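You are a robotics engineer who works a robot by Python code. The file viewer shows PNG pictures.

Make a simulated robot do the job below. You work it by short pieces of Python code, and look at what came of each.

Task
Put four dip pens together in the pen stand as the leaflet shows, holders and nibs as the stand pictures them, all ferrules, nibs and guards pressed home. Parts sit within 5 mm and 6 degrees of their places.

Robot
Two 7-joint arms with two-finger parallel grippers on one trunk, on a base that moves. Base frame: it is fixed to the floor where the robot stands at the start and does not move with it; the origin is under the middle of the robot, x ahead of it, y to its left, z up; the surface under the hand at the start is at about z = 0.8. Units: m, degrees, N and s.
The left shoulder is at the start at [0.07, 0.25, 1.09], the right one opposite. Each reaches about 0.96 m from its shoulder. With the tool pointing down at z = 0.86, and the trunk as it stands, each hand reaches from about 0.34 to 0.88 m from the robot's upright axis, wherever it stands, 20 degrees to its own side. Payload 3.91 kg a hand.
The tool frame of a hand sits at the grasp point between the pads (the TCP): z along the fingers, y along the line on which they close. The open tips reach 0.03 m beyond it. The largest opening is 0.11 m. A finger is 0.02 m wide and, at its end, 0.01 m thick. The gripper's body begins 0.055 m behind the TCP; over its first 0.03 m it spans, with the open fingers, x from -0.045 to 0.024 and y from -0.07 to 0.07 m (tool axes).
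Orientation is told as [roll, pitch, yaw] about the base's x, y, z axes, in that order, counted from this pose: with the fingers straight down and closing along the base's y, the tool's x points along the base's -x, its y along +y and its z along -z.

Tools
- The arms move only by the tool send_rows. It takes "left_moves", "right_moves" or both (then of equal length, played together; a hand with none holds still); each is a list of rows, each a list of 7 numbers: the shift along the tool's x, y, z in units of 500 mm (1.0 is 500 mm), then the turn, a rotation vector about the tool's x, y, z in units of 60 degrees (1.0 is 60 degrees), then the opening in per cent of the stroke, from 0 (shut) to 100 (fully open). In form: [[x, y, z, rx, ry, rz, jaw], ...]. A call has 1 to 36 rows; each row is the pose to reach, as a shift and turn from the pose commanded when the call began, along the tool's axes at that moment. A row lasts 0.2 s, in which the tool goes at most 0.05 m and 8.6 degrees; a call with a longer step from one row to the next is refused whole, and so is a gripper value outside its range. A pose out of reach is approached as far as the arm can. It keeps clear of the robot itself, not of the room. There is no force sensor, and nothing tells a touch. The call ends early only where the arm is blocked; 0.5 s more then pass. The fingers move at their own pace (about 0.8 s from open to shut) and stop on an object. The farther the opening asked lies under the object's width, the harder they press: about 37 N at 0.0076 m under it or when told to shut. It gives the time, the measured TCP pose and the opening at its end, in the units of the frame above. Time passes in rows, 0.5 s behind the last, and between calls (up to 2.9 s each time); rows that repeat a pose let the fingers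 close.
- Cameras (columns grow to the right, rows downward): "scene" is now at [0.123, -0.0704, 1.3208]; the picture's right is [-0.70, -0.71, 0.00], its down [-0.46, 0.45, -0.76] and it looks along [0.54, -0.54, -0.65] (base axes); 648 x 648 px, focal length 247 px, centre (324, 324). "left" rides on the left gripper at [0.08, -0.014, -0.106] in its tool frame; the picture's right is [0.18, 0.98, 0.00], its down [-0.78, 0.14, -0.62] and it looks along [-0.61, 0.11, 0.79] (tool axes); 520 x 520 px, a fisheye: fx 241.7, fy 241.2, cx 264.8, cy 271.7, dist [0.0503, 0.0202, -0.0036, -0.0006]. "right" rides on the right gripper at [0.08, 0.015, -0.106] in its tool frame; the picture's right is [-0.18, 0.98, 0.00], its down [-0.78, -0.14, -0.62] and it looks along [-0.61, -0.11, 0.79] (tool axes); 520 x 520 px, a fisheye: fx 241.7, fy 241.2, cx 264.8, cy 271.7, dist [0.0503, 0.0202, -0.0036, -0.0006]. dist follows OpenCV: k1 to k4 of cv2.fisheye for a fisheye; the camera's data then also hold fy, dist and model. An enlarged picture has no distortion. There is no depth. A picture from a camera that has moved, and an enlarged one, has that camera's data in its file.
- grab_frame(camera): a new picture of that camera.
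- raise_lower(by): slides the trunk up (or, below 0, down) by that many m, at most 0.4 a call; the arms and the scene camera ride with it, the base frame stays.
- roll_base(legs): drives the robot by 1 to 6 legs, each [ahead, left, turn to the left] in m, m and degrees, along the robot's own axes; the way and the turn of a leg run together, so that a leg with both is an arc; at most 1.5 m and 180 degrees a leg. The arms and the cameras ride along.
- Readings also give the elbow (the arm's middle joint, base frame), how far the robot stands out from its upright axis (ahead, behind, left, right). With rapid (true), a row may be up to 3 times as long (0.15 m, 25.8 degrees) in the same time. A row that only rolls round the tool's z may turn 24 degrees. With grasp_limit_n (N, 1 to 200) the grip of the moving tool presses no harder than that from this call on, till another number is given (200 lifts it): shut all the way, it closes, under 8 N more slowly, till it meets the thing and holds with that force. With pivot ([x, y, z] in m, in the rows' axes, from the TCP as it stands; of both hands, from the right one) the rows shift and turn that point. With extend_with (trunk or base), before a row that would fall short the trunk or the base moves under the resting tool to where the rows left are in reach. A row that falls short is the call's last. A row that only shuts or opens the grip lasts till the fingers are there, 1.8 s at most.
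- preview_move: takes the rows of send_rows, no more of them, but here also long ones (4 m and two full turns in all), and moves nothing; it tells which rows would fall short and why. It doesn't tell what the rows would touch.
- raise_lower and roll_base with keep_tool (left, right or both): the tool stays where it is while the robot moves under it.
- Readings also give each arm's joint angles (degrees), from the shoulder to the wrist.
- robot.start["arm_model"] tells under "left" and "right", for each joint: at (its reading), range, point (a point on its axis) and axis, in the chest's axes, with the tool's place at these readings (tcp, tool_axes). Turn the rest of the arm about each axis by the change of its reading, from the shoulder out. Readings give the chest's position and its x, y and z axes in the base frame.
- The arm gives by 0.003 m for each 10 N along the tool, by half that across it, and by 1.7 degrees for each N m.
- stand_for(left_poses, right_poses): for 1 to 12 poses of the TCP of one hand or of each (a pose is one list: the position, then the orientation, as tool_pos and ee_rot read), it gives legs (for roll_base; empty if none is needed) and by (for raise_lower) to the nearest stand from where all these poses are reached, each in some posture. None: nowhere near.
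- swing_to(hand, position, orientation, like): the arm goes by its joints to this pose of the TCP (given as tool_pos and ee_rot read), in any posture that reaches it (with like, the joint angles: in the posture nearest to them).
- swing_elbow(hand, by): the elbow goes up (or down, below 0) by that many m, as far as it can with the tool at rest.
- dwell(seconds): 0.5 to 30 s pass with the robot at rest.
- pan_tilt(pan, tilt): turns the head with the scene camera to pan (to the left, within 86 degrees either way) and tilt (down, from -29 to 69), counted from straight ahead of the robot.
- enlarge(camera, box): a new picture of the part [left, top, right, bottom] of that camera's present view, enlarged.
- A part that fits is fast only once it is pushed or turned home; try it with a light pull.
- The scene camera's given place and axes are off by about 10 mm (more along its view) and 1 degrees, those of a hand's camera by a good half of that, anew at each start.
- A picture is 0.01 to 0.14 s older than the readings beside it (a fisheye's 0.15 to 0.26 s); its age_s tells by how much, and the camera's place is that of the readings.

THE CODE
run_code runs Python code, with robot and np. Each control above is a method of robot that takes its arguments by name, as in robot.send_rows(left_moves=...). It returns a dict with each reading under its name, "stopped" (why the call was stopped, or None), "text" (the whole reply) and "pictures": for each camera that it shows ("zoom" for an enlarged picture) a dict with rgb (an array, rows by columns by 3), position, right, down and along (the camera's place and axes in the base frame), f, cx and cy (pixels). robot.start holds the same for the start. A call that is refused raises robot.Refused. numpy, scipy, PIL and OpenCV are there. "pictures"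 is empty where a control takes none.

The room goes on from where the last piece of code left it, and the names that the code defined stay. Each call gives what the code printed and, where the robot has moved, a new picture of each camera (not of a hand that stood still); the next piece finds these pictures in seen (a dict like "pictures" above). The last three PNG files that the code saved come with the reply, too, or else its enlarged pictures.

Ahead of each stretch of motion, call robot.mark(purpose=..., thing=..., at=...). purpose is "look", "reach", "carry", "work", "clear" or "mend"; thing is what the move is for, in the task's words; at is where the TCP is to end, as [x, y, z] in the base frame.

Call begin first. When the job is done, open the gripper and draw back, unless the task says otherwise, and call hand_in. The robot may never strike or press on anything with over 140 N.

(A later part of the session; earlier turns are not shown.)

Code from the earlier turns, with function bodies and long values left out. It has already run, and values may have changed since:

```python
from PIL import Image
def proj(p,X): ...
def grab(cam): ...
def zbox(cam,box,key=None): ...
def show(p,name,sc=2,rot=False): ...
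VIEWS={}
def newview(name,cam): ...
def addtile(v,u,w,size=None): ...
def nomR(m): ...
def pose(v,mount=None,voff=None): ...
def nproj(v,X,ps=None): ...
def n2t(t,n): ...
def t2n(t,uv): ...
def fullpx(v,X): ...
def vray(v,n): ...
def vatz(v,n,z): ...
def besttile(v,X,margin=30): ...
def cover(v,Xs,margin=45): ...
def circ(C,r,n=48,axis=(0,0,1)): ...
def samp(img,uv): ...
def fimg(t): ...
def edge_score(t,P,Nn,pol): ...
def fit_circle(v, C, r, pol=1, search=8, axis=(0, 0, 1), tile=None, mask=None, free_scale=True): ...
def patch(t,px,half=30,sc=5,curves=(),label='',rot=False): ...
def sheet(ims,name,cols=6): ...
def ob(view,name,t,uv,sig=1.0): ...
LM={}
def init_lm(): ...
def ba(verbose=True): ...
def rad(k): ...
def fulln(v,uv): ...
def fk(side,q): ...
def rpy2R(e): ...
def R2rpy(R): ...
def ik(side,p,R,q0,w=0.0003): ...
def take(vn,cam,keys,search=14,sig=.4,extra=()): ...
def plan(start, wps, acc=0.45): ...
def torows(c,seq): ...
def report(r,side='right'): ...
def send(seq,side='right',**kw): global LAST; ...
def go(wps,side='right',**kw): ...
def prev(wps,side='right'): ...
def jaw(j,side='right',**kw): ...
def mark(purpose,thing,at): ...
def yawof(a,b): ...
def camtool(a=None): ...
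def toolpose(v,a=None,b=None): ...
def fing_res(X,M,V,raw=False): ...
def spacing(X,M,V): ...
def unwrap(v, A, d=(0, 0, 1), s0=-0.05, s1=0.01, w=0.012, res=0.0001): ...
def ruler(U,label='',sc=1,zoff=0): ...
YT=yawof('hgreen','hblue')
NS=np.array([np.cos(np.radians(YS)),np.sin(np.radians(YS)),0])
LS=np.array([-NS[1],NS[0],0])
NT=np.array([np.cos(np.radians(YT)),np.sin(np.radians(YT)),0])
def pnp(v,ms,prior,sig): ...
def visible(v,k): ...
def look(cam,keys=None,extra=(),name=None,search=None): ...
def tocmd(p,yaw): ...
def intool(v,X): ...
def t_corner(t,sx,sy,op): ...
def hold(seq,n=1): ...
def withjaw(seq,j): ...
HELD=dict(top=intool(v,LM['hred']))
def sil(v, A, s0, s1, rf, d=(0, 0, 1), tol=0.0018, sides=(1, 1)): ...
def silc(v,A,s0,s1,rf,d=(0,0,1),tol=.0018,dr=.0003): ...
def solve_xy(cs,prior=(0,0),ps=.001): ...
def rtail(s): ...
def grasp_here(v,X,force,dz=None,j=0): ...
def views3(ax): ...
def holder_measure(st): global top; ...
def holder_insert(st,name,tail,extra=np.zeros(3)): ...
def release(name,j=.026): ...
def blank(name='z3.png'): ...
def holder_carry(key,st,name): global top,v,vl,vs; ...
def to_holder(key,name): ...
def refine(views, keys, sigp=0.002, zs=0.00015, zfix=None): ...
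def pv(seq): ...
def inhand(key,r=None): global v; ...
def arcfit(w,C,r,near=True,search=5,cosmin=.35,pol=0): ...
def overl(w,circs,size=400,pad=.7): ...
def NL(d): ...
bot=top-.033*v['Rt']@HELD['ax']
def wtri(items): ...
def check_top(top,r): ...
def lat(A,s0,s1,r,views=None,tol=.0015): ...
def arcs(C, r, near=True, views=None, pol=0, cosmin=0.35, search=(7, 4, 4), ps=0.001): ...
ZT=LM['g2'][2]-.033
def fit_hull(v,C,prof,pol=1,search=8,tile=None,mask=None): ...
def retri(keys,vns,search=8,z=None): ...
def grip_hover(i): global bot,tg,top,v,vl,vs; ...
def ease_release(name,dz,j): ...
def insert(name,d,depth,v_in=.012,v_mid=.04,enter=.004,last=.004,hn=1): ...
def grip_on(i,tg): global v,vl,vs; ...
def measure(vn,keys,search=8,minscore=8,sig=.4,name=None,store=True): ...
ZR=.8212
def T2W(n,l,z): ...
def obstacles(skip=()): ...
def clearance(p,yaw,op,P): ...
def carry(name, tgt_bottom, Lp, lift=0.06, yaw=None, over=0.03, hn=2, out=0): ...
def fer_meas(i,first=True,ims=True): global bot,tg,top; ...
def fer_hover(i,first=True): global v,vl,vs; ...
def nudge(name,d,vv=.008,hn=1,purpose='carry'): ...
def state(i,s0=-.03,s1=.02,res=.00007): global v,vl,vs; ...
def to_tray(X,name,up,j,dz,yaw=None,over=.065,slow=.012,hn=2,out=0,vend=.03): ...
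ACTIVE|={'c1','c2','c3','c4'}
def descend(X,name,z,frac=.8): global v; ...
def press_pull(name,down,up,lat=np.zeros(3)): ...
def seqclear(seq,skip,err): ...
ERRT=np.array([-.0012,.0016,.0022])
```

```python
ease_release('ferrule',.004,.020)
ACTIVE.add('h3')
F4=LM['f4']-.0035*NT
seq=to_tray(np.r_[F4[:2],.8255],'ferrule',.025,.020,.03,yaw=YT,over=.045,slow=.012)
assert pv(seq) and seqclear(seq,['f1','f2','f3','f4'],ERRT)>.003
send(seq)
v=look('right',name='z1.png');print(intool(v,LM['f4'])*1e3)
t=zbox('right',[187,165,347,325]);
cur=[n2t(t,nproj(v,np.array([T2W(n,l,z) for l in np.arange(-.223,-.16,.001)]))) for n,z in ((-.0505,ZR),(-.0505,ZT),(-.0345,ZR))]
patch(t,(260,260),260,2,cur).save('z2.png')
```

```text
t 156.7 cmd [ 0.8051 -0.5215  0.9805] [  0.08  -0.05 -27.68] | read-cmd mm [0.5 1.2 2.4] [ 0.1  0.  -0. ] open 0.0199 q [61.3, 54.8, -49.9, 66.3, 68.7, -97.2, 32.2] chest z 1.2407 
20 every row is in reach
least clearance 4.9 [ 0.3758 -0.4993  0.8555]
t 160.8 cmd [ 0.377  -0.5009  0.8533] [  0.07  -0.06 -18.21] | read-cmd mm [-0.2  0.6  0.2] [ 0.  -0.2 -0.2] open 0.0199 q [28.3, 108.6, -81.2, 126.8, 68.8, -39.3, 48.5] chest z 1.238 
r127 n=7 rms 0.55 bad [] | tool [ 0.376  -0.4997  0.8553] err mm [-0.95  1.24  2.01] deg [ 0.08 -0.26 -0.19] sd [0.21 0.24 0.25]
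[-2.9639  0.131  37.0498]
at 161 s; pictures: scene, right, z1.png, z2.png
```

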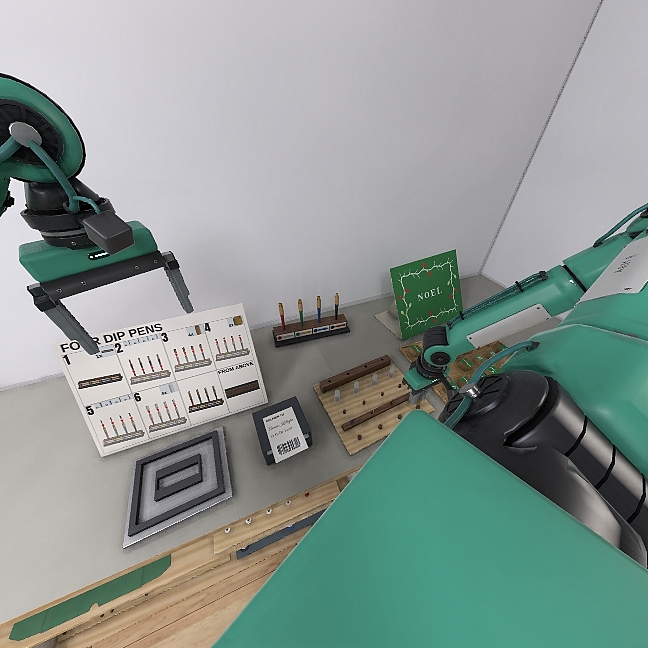

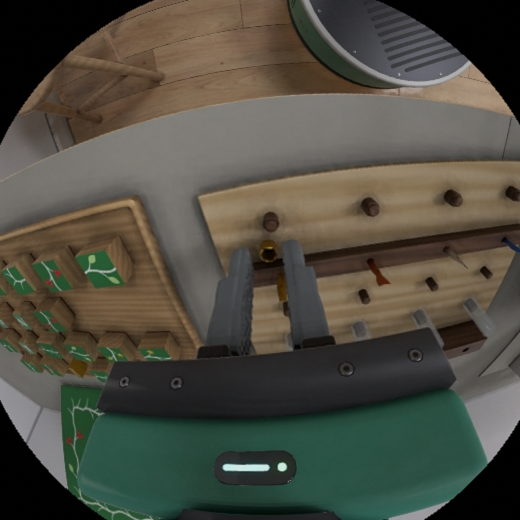

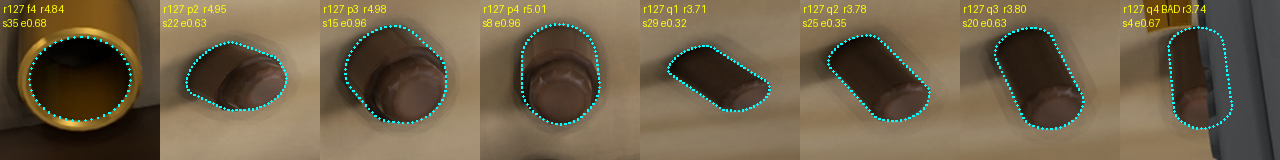

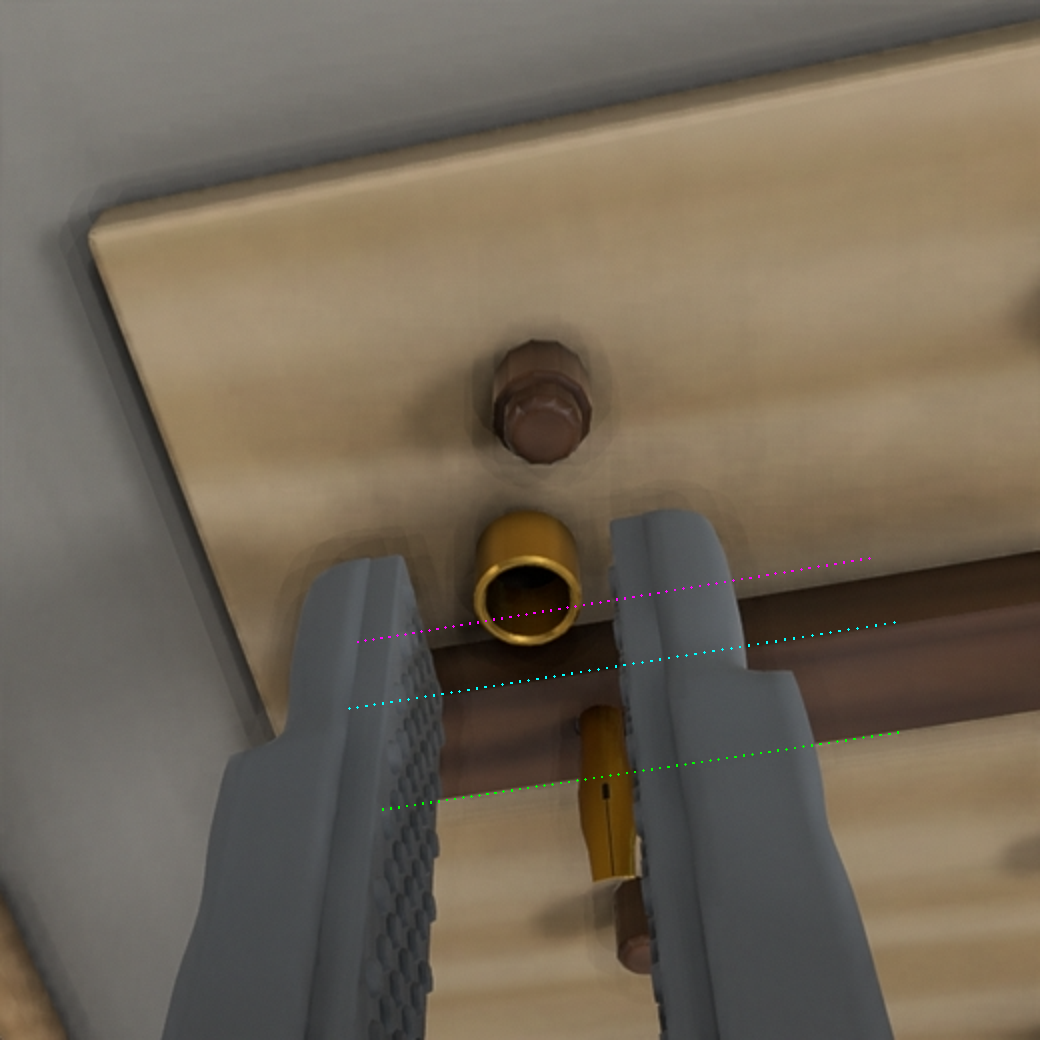

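```python
ZR=ZT+.010
descend(LM['f4']-.0028*NT,'ferrule',ZT+.033)
```

```text
t 162.1 cmd [ 0.3773 -0.5008  0.839 ] [  0.07  -0.06 -18.21] | read-cmd mm [0.4 0.9 0.6] [ 0.  -0.2 -0.2] open 0.0199 q [27.8, 106.7, -82.0, 125.4, 66.9, -38.6, 49.8] chest z 1.238 
r128 n=6 rms 0.45 bad [] | tool [ 0.3764 -0.5003  0.8417] err mm [-0.88  0.46  2.64] deg [ 0.02 -0.3  -0.2 ] sd [0.19 0.23 0.21]
[ 0.3725  0.6898 23.3836] tips over tray 3.6
at 162 s; pictures: scene, right, z2.png
```

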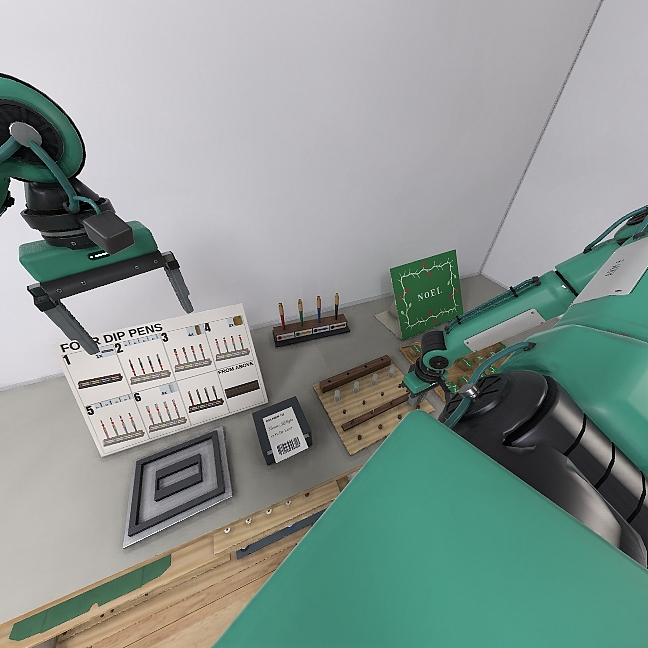

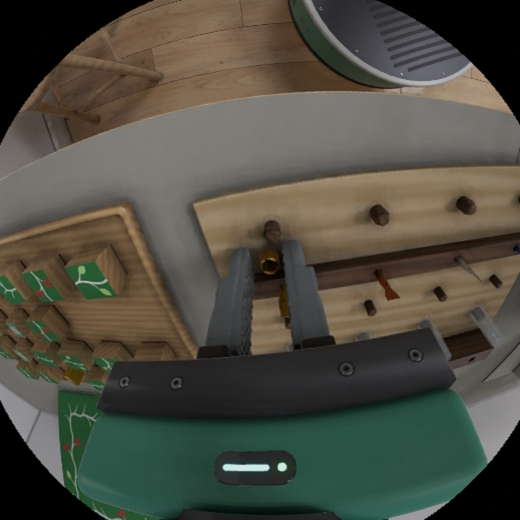

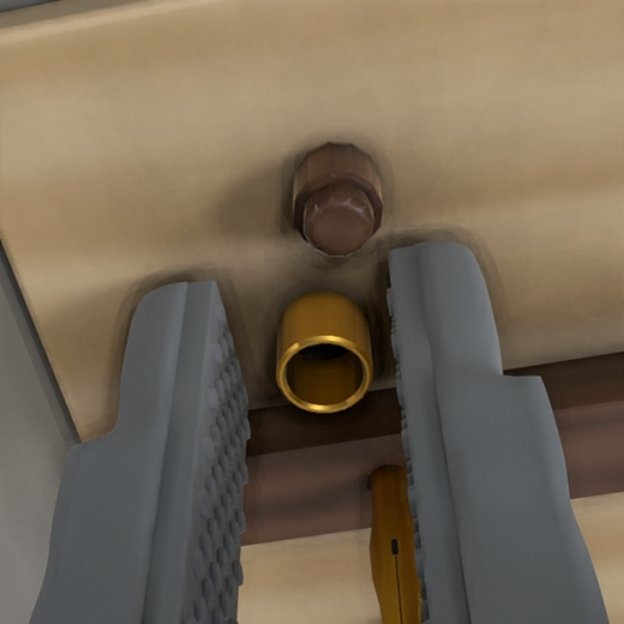

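```python
jaw(0,grasp_limit_n=25)
v=inhand('f4')
ERRS=np.array([-.0005,.0007,.0022]);ERRSR=np.radians([.05,-.1,-.1])
carry('ferrule',LM['h4']+[0,0,.003],.010,lift=.065)
fer_hover(4)
```

```text
t 162.9 cmd [ 0.3773 -0.5008  0.839 ] [  0.07  -0.06 -18.21] | read-cmd mm [0.2 1.1 0.4] [ 0.2 -0.  -0.3] open 0.011 q [27.8, 106.6, -82.0, 125.3, 67.3, -38.6, 49.5] chest z 1.238 
r129 n=5 rms 0.23 bad [] | tool [ 0.3765 -0.5006  0.8408] err mm [-0.81  0.23  1.76] deg [ 0.05 -0.24 -0.22] sd [0.22 0.22 0.3 ]
moved mm [ 0.22 -1.01  0.  ] in hand [-2.84  0.02 22.52] r 4.84 res 0.9
24 every row is in reach
t 167.8 cmd [ 0.7714 -0.581   0.9951] [ -0.09   0.07 -27.53] | read-cmd mm [0.2 1.2 0.8] [ 0.2 -0.2  0.1] open 0.0109 q [60.1, 60.8, -47.9, 66.4, 70.7, -97.7, 26.3] chest z 1.2379 
r130 n=6 rms 1.90 bad [('h3', 4.0)] | tool [ 0.7706 -0.5799  0.9965] err mm [-0.77  1.13  1.36] deg [ 0.2  -0.15  0.19] sd [0.24 0.2  0.16]
s131 n=16 rms 0.54 bad []
l132 n=6 rms 0.31 bad []
predicted [-0.46  0.36  2.16]
   arc r6.0 shift NLz [0.19 0.15 0.31] chi 4.4
    s131 c -0.72 dr 0.43 sc 40    l132 c -0.62 dr 0.61 sc 22 -> NL [0.22 0.64]
    r130 c -0.23 dr -0.03 sc 30 -> NL [0.03 0.22]
bottom-target [-0.27  0.51  2.47]
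at 168 s; pictures: scene, right, z1.png
```

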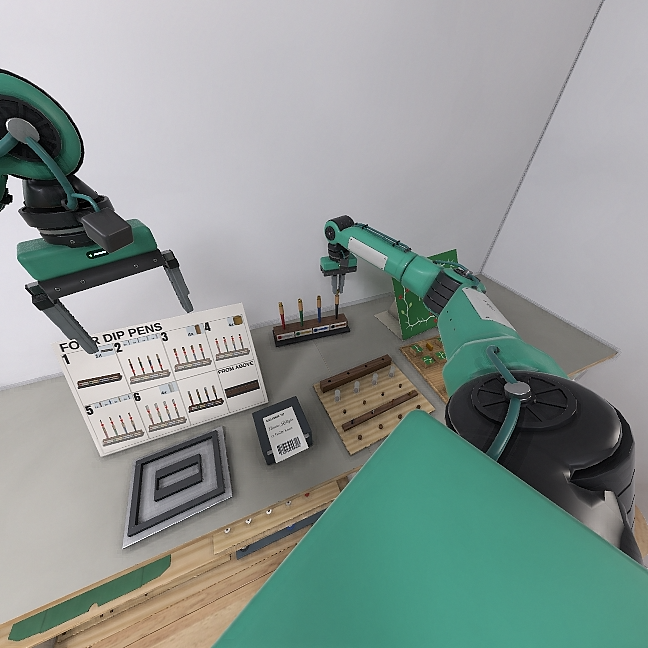

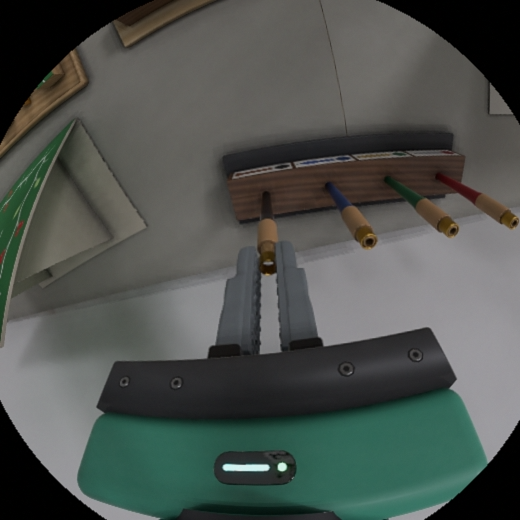

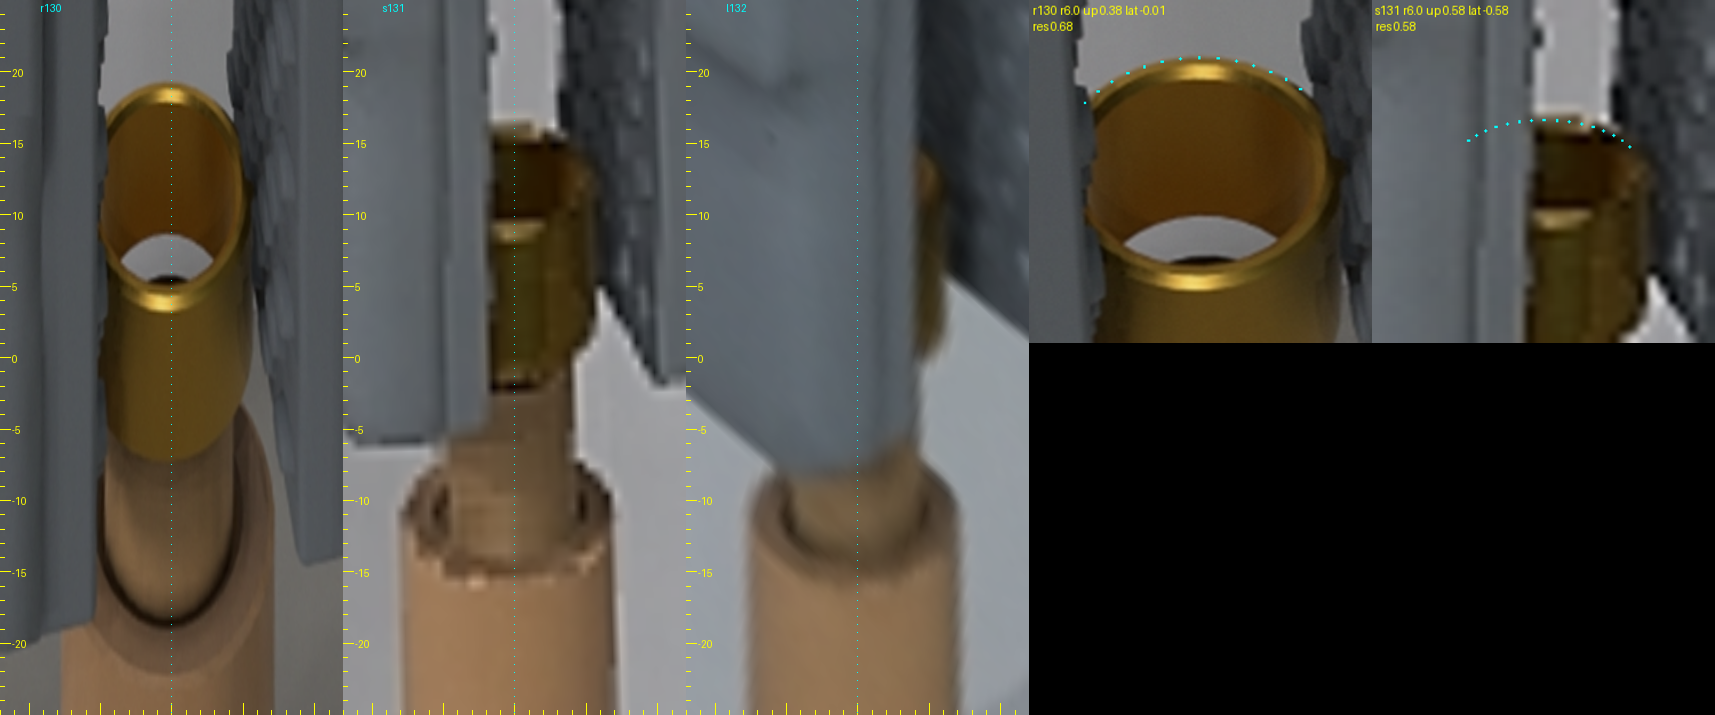

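```python
insert('ferrule',.00005*NS-.0001*LS-[0,0,.0028],.0115,v_in=.008,v_mid=.012,hn=1)
state(4)
```

```text
t 169.8 cmd [ 0.7714 -0.5811  0.9808] [ -0.09   0.07 -27.53] | read-cmd mm [-0.   2.1  3. ] [ 0.2 -0.3  0.1] open 0.0109 q [58.8, 60.6, -47.8, 66.1, 70.6, -96.3, 26.1] chest z 1.2379 
r133 n=6 rms 1.89 bad [('h2', 2.6), ('h3', 3.3)] | tool [ 0.7705 -0.5808  0.9828] err mm [-0.86  0.34  1.99] deg [ 0.24 -0.22  0.19] sd [0.23 0.2  0.16]
s134 n=16 rms 0.44 bad []
l135 n=6 rms 0.31 bad []
held top (if not slipped) [ 0.15 -0.3  -1.2 ]
at 170 s; pictures: scene, right, z1.png
```

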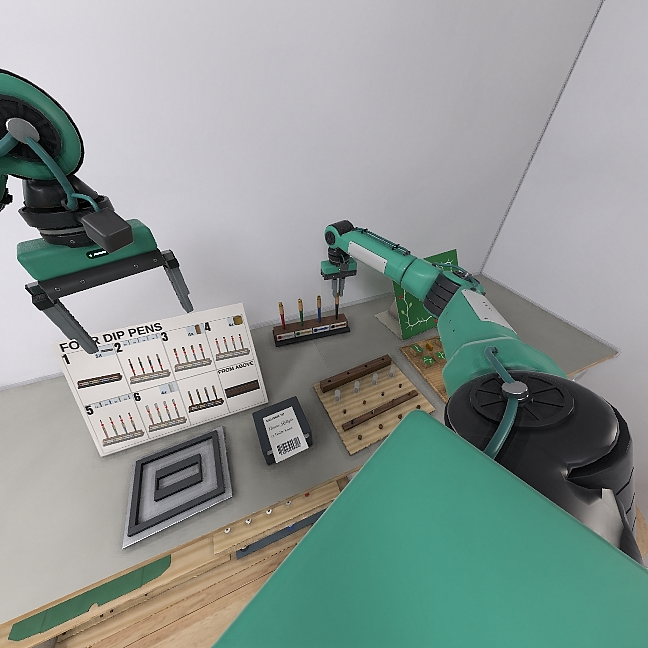

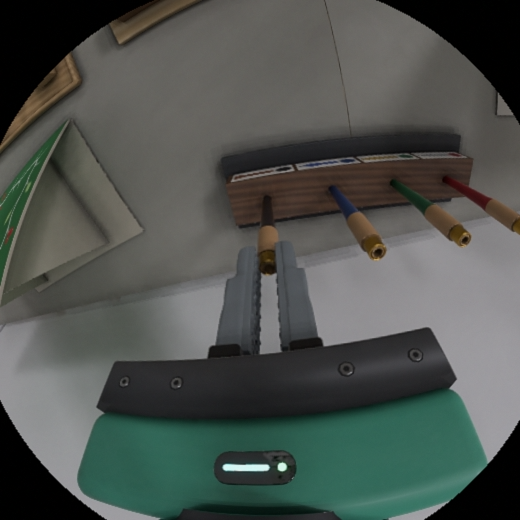

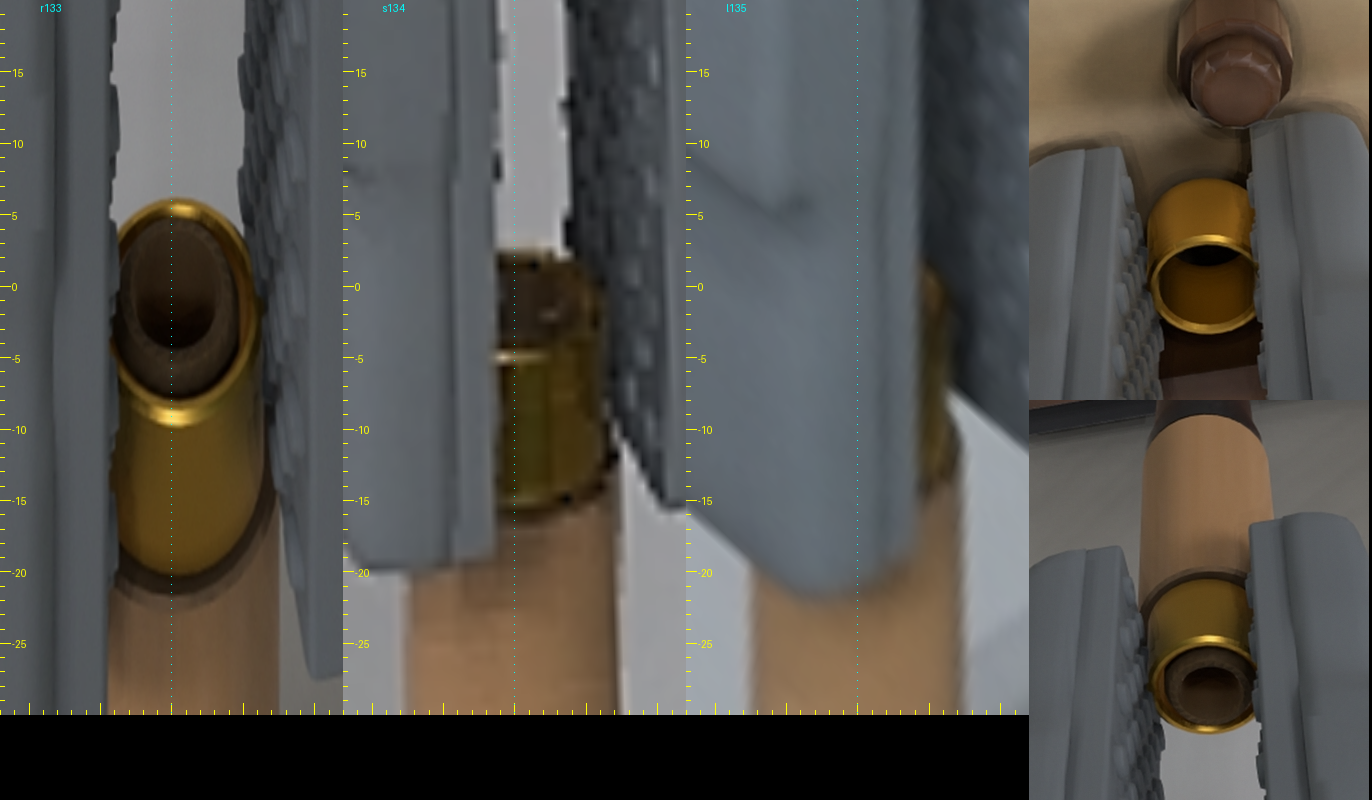

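```python
press_pull('ferrule',.0058,.004,lat=.0002*LS)
state(4,s0=-.06,s1=.02,res=.0001)
```

```text
t 171.9 cmd [ 0.7715 -0.5809  0.9848] [ -0.09   0.07 -27.53] | read-cmd mm [-0.3  1.4  3.1] [ 0.2 -0.3  0.1] open 0.0109 q [59.1, 60.7, -47.6, 66.2, 70.5, -96.8, 26.2] chest z 1.2378 
r136 n=6 rms 1.76 bad [('h2', 2.6), ('h3', 2.8)] | tool [ 0.7703 -0.5804  0.9859] err mm [-1.2   0.59  1.08] deg [ 0.24 -0.19  0.19] sd [0.25 0.2  0.17]
s137 n=16 rms 0.46 bad []
l138 n=6 rms 0.28 bad []
held top (if not slipped) [-0.29 -0.04  1.89]
at 172 s; pictures: scene, right, z1.png
```

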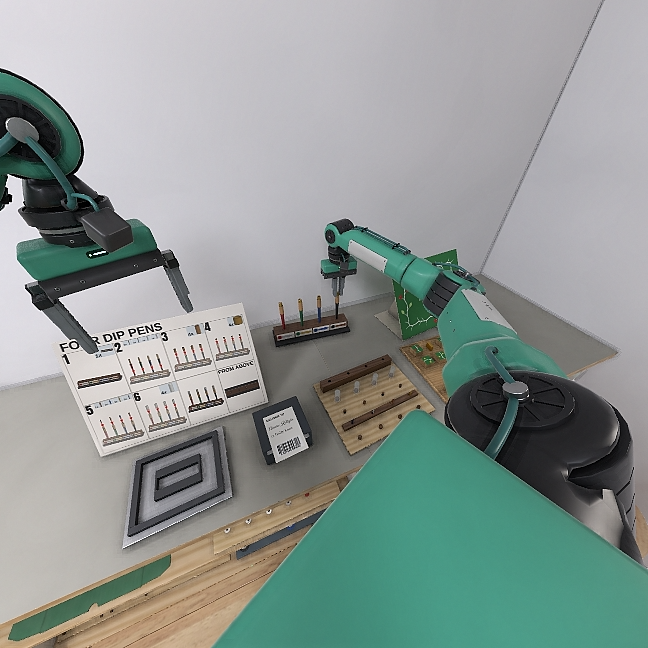

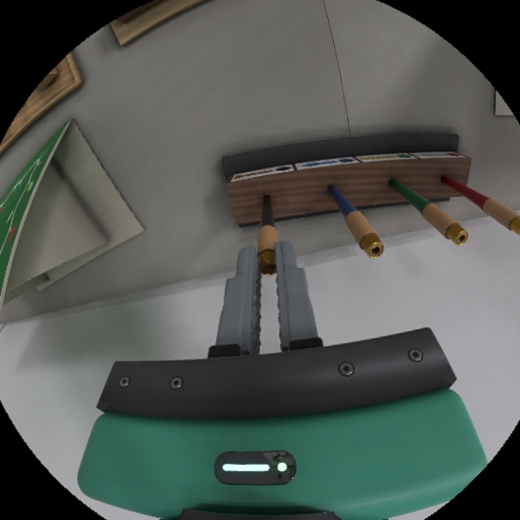

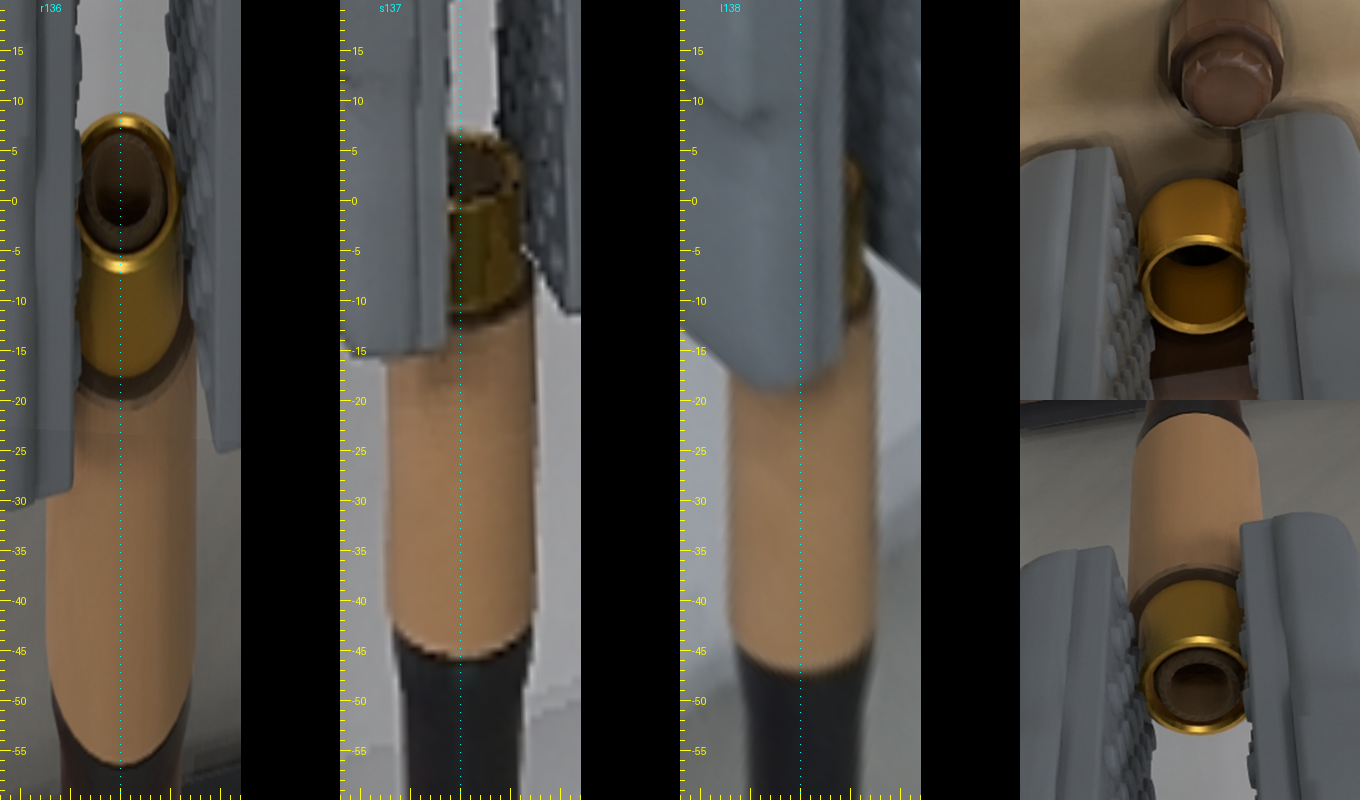

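```python
ease_release('ferrule',.004,.020)
ACTIVE.add('h4')
for i in (1,2,3,4):LM['n%d'%i]=T2W(-.040,-.065*(i-1),ZR)
vs=look('scene',extra=[LM['n%d'%i]+[0,0,.012] for i in (1,2,3,4)]);vl=look('left',extra=[LM['n%d'%i]+[0,0,.012] for i in (1,2,3,4)])
ims=[]
for w in VIEWS.values():
    if w['cam']!='right':continue
    for i in (1,2,3,4):
        X=LM['n%d'%i];o,R=pose(w)
        if (X-o)@R[:,2]<=0 or np.linalg.norm(X-o)>.26:continue
        if besttile(w,X+[0,0,0],10) is not None and besttile(w,X+[0,0,.028],10) is not None:
            d=X-o;az=np.degrees(np.arctan2(d[1],d[0]))-YT;el=np.degrees(np.arctan2(-d[2],np.hypot(*d[:2])))
            if el<62:ims.append((i,az,ruler(unwrap(w,X,s0=-.006,s1=.036,w=.0075,res=.00009),'%s n%d\naz%d el%d'%(w['name'],i,az,el))))
ims.sort(key=lambda a:(a[0],a[1]));print(len(ims))
sheet([a[2] for a in ims[:24]],'z1.png',8)
```

```text
t 172.9 cmd [ 0.7715 -0.5809  0.9808] [ -0.09   0.07 -27.53] | read-cmd mm [0.1 1.  0.7] [ 0.2 -0.1  0.1] open 0.0198 q [58.8, 60.4, -47.7, 65.8, 70.5, -96.5, 26.0] chest z 1.2379 
s139 n=16 rms 0.45 bad []
l140 n=7 rms 0.71 bad []
20
at 173 s; pictures: scene, right, z1.png
```

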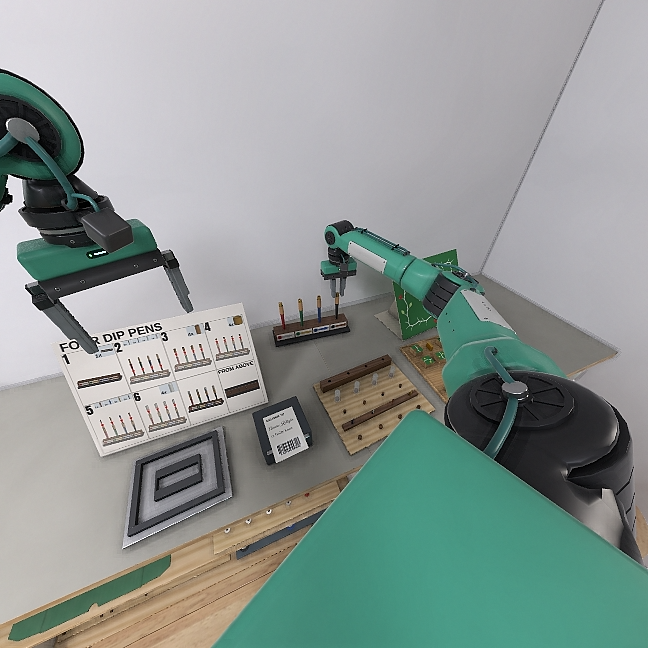

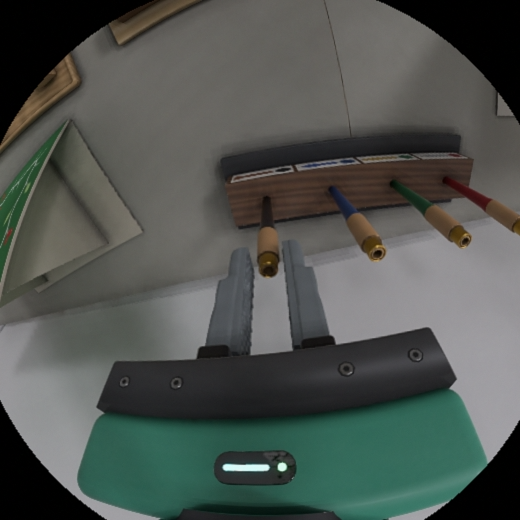

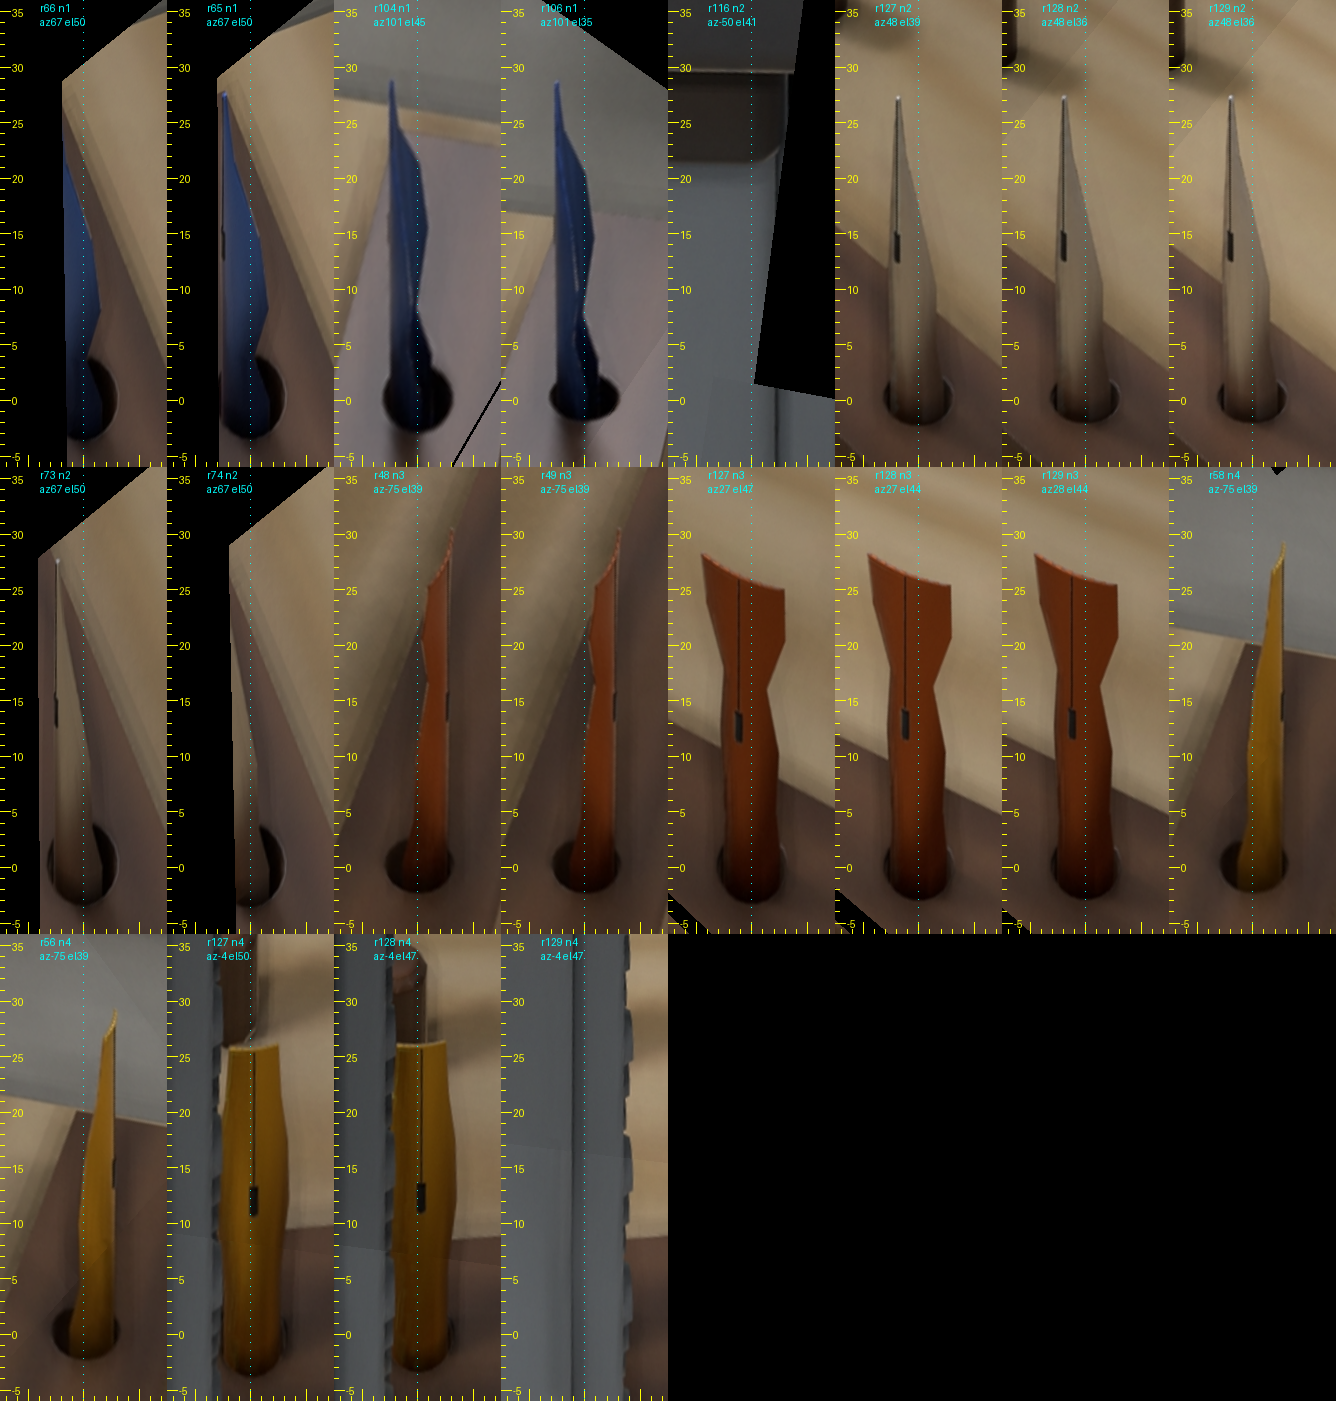

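```python
v=look('right')
for w in (v,vs,vl):w['ms']=measure(w['name'],[k for k in sorted(ACTIVE) if visible(w,k) and k!='h4'],8,store=False)[0]
refine([VIEWS['r130'],VIEWS['r133'],VIEWS['s131'],VIEWS['s134'],v,vs,vl],['h1','h2','h3'],zs=.0002,zfix=LM['st1'][2]+.118)
ERRT=np.array([-.001,.0014,.0019]);ERRSR=np.radians([.12,-.12,0])
exec(r'''
def to_nib(k,name,up):
    global v
    seq=to_tray(LM[k],name,up,.017,.036,yaw=YT,over=.05,slow=.012,vend=.02)
    assert pv(seq) and seqclear(seq,['f1','f2','f3','f4',k]+GONE,ERRT)>.003
    send(seq)
    v=look('right',extra=[LM[k],LM[k]+[0,0,.02]]);print(intool(v,LM[k])*1e3)
    sheet([ruler(unwrap(v,LM[k],s0=-.008,s1=.036,w=.012,res=.00006),k),Image.fromarray(zbox('right',[227,215,307,295])['rgb']).resize((730,730))],'z1.png')
''')
GONE=[]
to_nib('n2','silver nib',.025)
```

```text
r141 n=7 rms 1.71 bad [('h3', 3.3)] | tool [ 0.7706 -0.5803  0.9819] err mm [-0.9   0.69  1.03] deg [ 0.29 -0.12  0.17] sd [0.15 0.15 0.14]
   h1 N,L,z [  0.06  -0.1  118.  ] sd [2.  2.  0.2] seen []
   h2 N,L,z [  0.05  -0.36 118.  ] sd [0.32 0.25 0.2 ] seen ['r130', 'r133', 'r141']
   h3 N,L,z [ -0.01   0.09 118.  ] sd [0.31 0.18 0.2 ] seen ['r130', 'r133', 'r141']
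   cost 6.6
   err [-0.7425  0.7464  0.9369] [ 0.2781 -0.0924  0.1887]
20 every row is in reach
least clearance 6.0 [ 0.4397 -0.3777  0.854 ]
t 177.2 cmd [ 0.4407 -0.3791  0.8521] [ -0.15   0.08 -18.16] | read-cmd mm [0.8 2.  0.6] [-0.   0.   0.1] open 0.0176 q [22.4, 91.7, -63.2, 133.9, 60.0, -60.8, 68.8] chest z 1.2365 
r142 n=6 rms 0.47 bad [] | tool [ 0.4395 -0.3776  0.8545] err mm [-1.24  1.44  2.31] deg [ 0.08 -0.13  0.05] sd [0.32 0.26 0.23]
[-0.2302  0.0637 36.4127]
at 177 s; pictures: scene, right, z1.png
```

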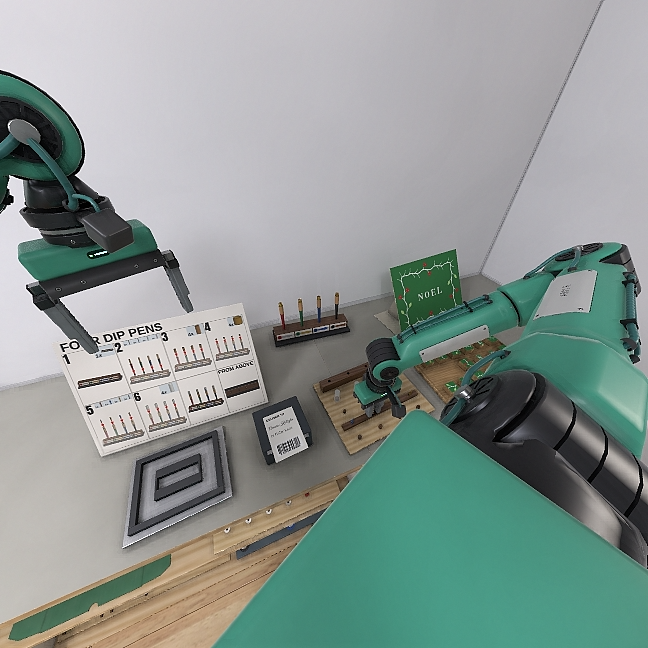

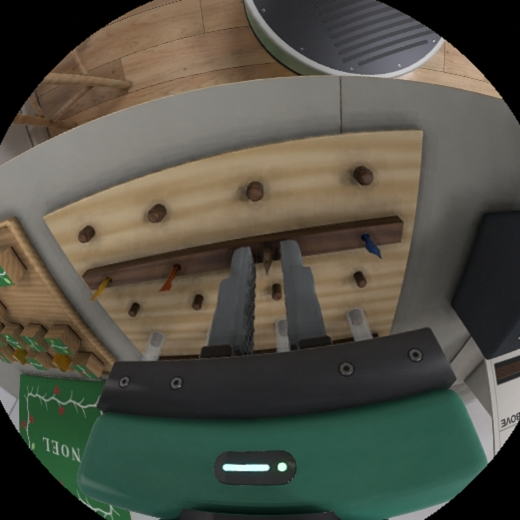

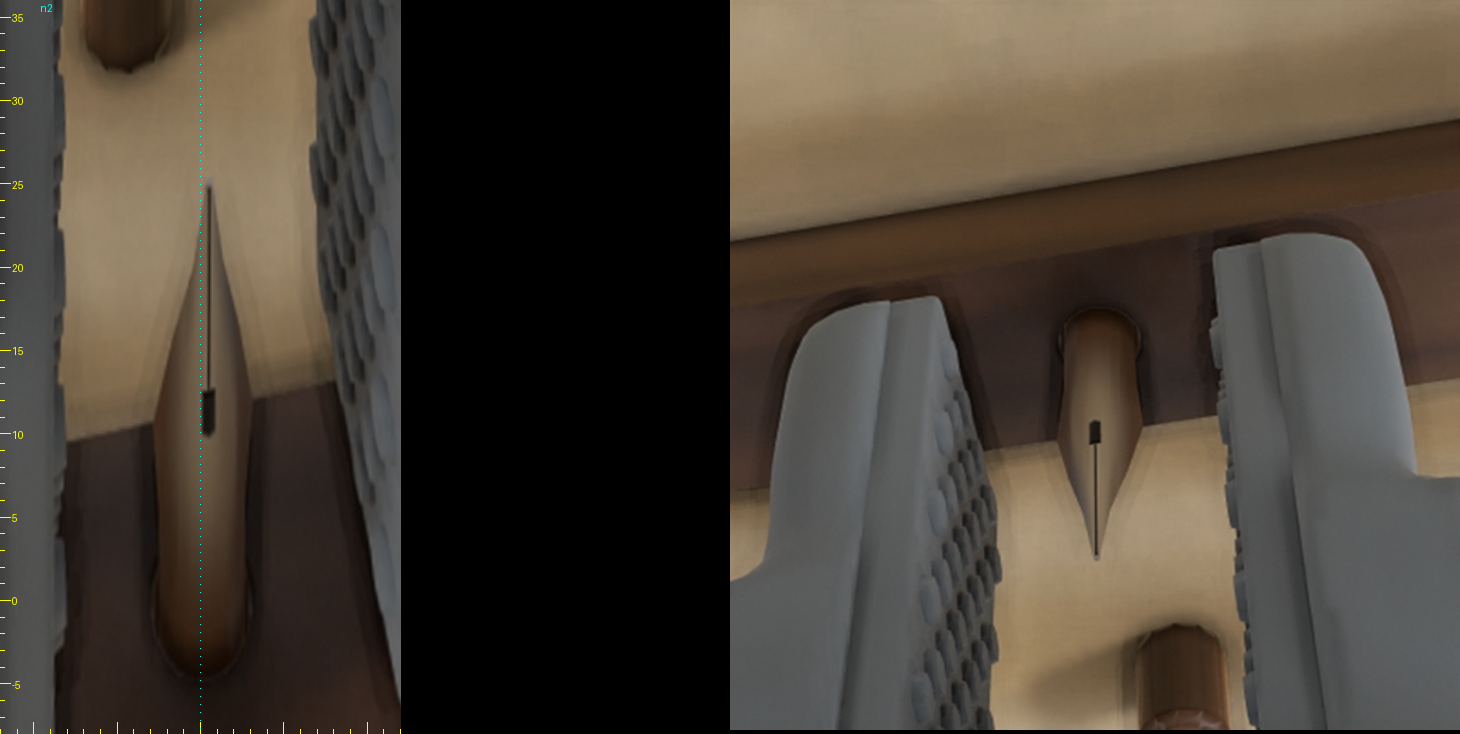

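```python
exec(r'''
def nib_close(k,force=20):
    global v
    pre=zbox('right',[227,215,307,295])
    jaw(0,grasp_limit_n=force)
    v=look('right',extra=[LM[k],LM[k]+[0,0,.02]])
    HELD.clear();HELD.update(top=intool(v,LM[k]),ax=v['Rt'].T@[0,0,1.],v0=v,X=LM[k].copy(),im0=zbox('right',[227,215,307,295]));print(HELD['top']*1e3)
    sheet([ruler(unwrap(v,LM[k],s0=-.008,s1=.036,w=.012,res=.00006),k),Image.fromarray(pre['rgb']).crop((130,60,390,460)).resize((475,730)),Image.fromarray(HELD['im0']['rgb']).crop((130,60,390,460)).resize((475,730))],'z1.png')
''')
nib_close('n2')
```

```text
t 178.7 cmd [ 0.4407 -0.3791  0.8521] [ -0.15   0.08 -18.16] | read-cmd mm [1.2 1.9 0.4] [-0.  -0.2  0.1] open 0.0045 q [22.4, 91.6, -63.2, 133.9, 59.7, -60.8, 69.0] chest z 1.2365 
r143 n=5 rms 0.61 bad [] | tool [ 0.44   -0.3779  0.8542] err mm [-0.7   1.14  2.07] deg [-0.05 -0.2   0.03] sd [0.34 0.27 0.23]
[ 0.4419  0.243  36.169 ]
at 179 s; pictures: scene, right, z1.png
```

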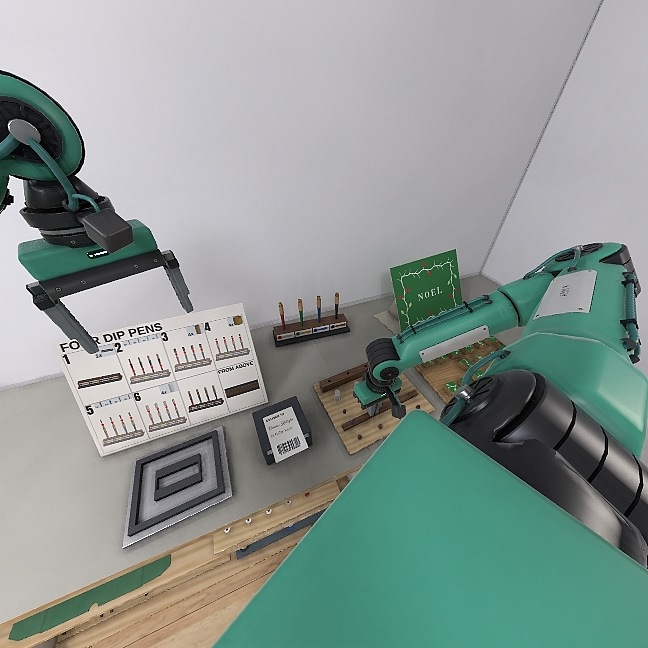

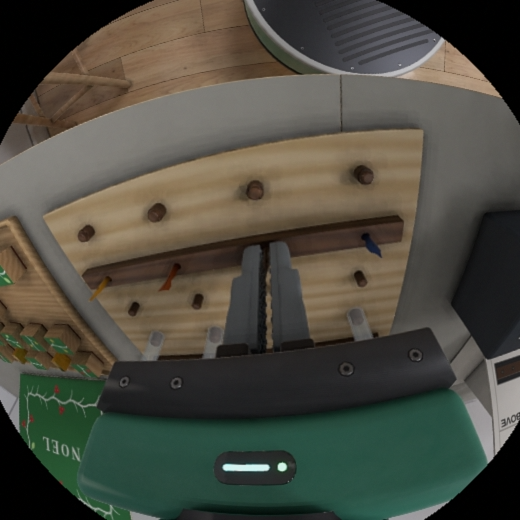

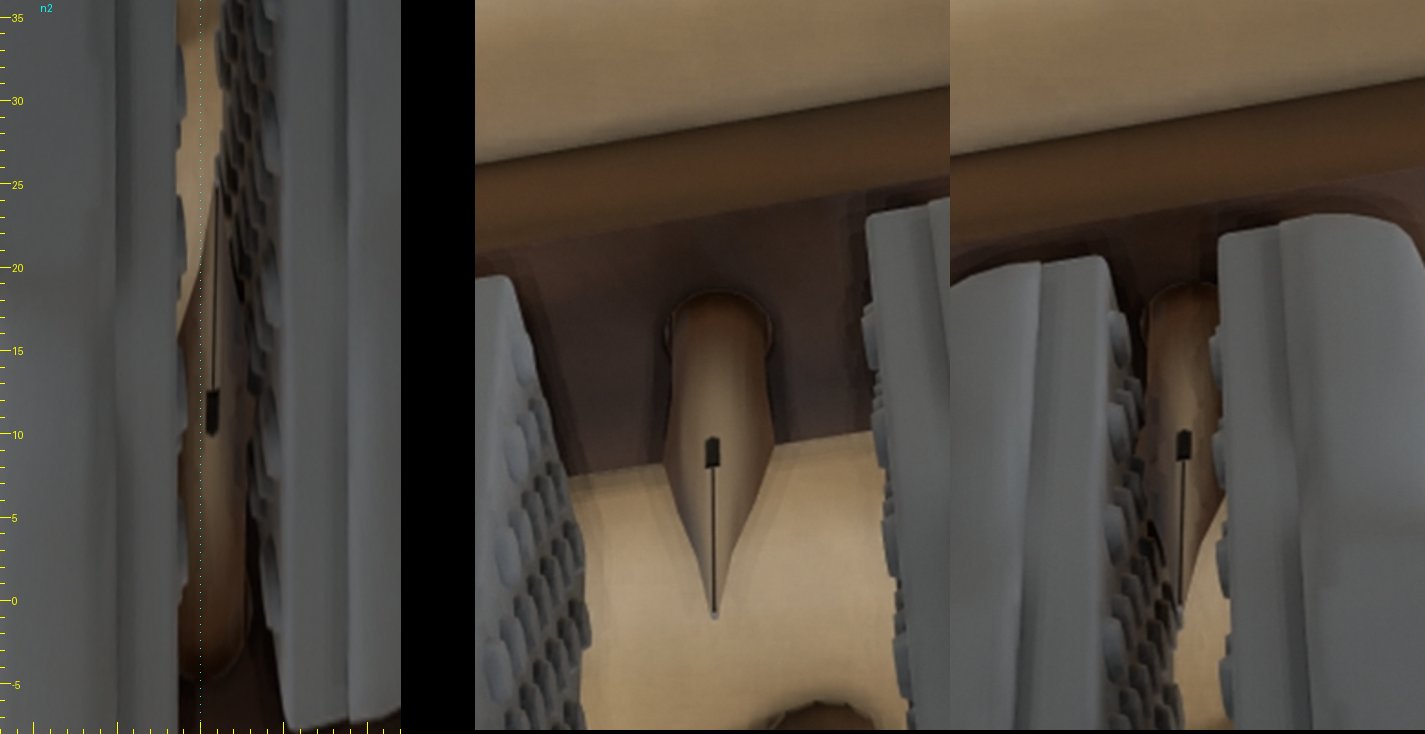

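```python
GONE.append('n2')
exec(r'''
def nib_look(i):
    global v,vs,vl,bot,tg
    k='h%d'%i;ACTIVE.discard(k);v,vs,vl=views3([LM[k]+[0,0,z] for z in (-.012,0,.02,.04)])
    bot=v['pt']+v['Rt']@(HELD['top']-.010*HELD['ax']);tg=LM[k].copy();print('predicted',NL(bot-tg))
    im1=zbox('right',[227,215,307,295])
    sheet([ruler(unwrap(w,tg,s0=-.014,s1=.028,w=.009,res=.00005),w['name']) for w in (v,vs,vl)]+[Image.fromarray(np.vstack([HELD['im0']['rgb'][30:450,80:440],im1['rgb'][30:450,80:440]]))],'z1.png',4)
''')
ERRS=np.array([-.0004,.0013,.0022]);ERRSR=np.radians([.05,-.05,.05])
carry('silver nib',LM['h1']+[0,0,.004],.010,lift=.055)
nib_look(1)
```

```text
24 every row is in reach
t 183.6 cmd [ 0.8687 -0.4026  1.0098] [ -0.07   0.02 -27.68] | read-cmd mm [0.7 0.6 1.5] [0.2 0.1 0.2] open 0.0045 q [69.0, 41.9, -53.7, 62.5, 65.6, -101.1, 40.7] chest z 1.2409 
r144 n=7 rms 1.36 bad [('h4', 2.6)] | tool [ 0.8682 -0.4014  1.0121] err mm [-0.44  1.12  2.35] deg [ 0.08 -0.09  0.13] sd [0.18 0.23 0.15]
s145 n=16 rms 0.68 bad []
l146 n=6 rms 0.32 bad []
predicted [ 0.06 -0.14  4.15]
at 184 s; pictures: scene, right, z1.png
```

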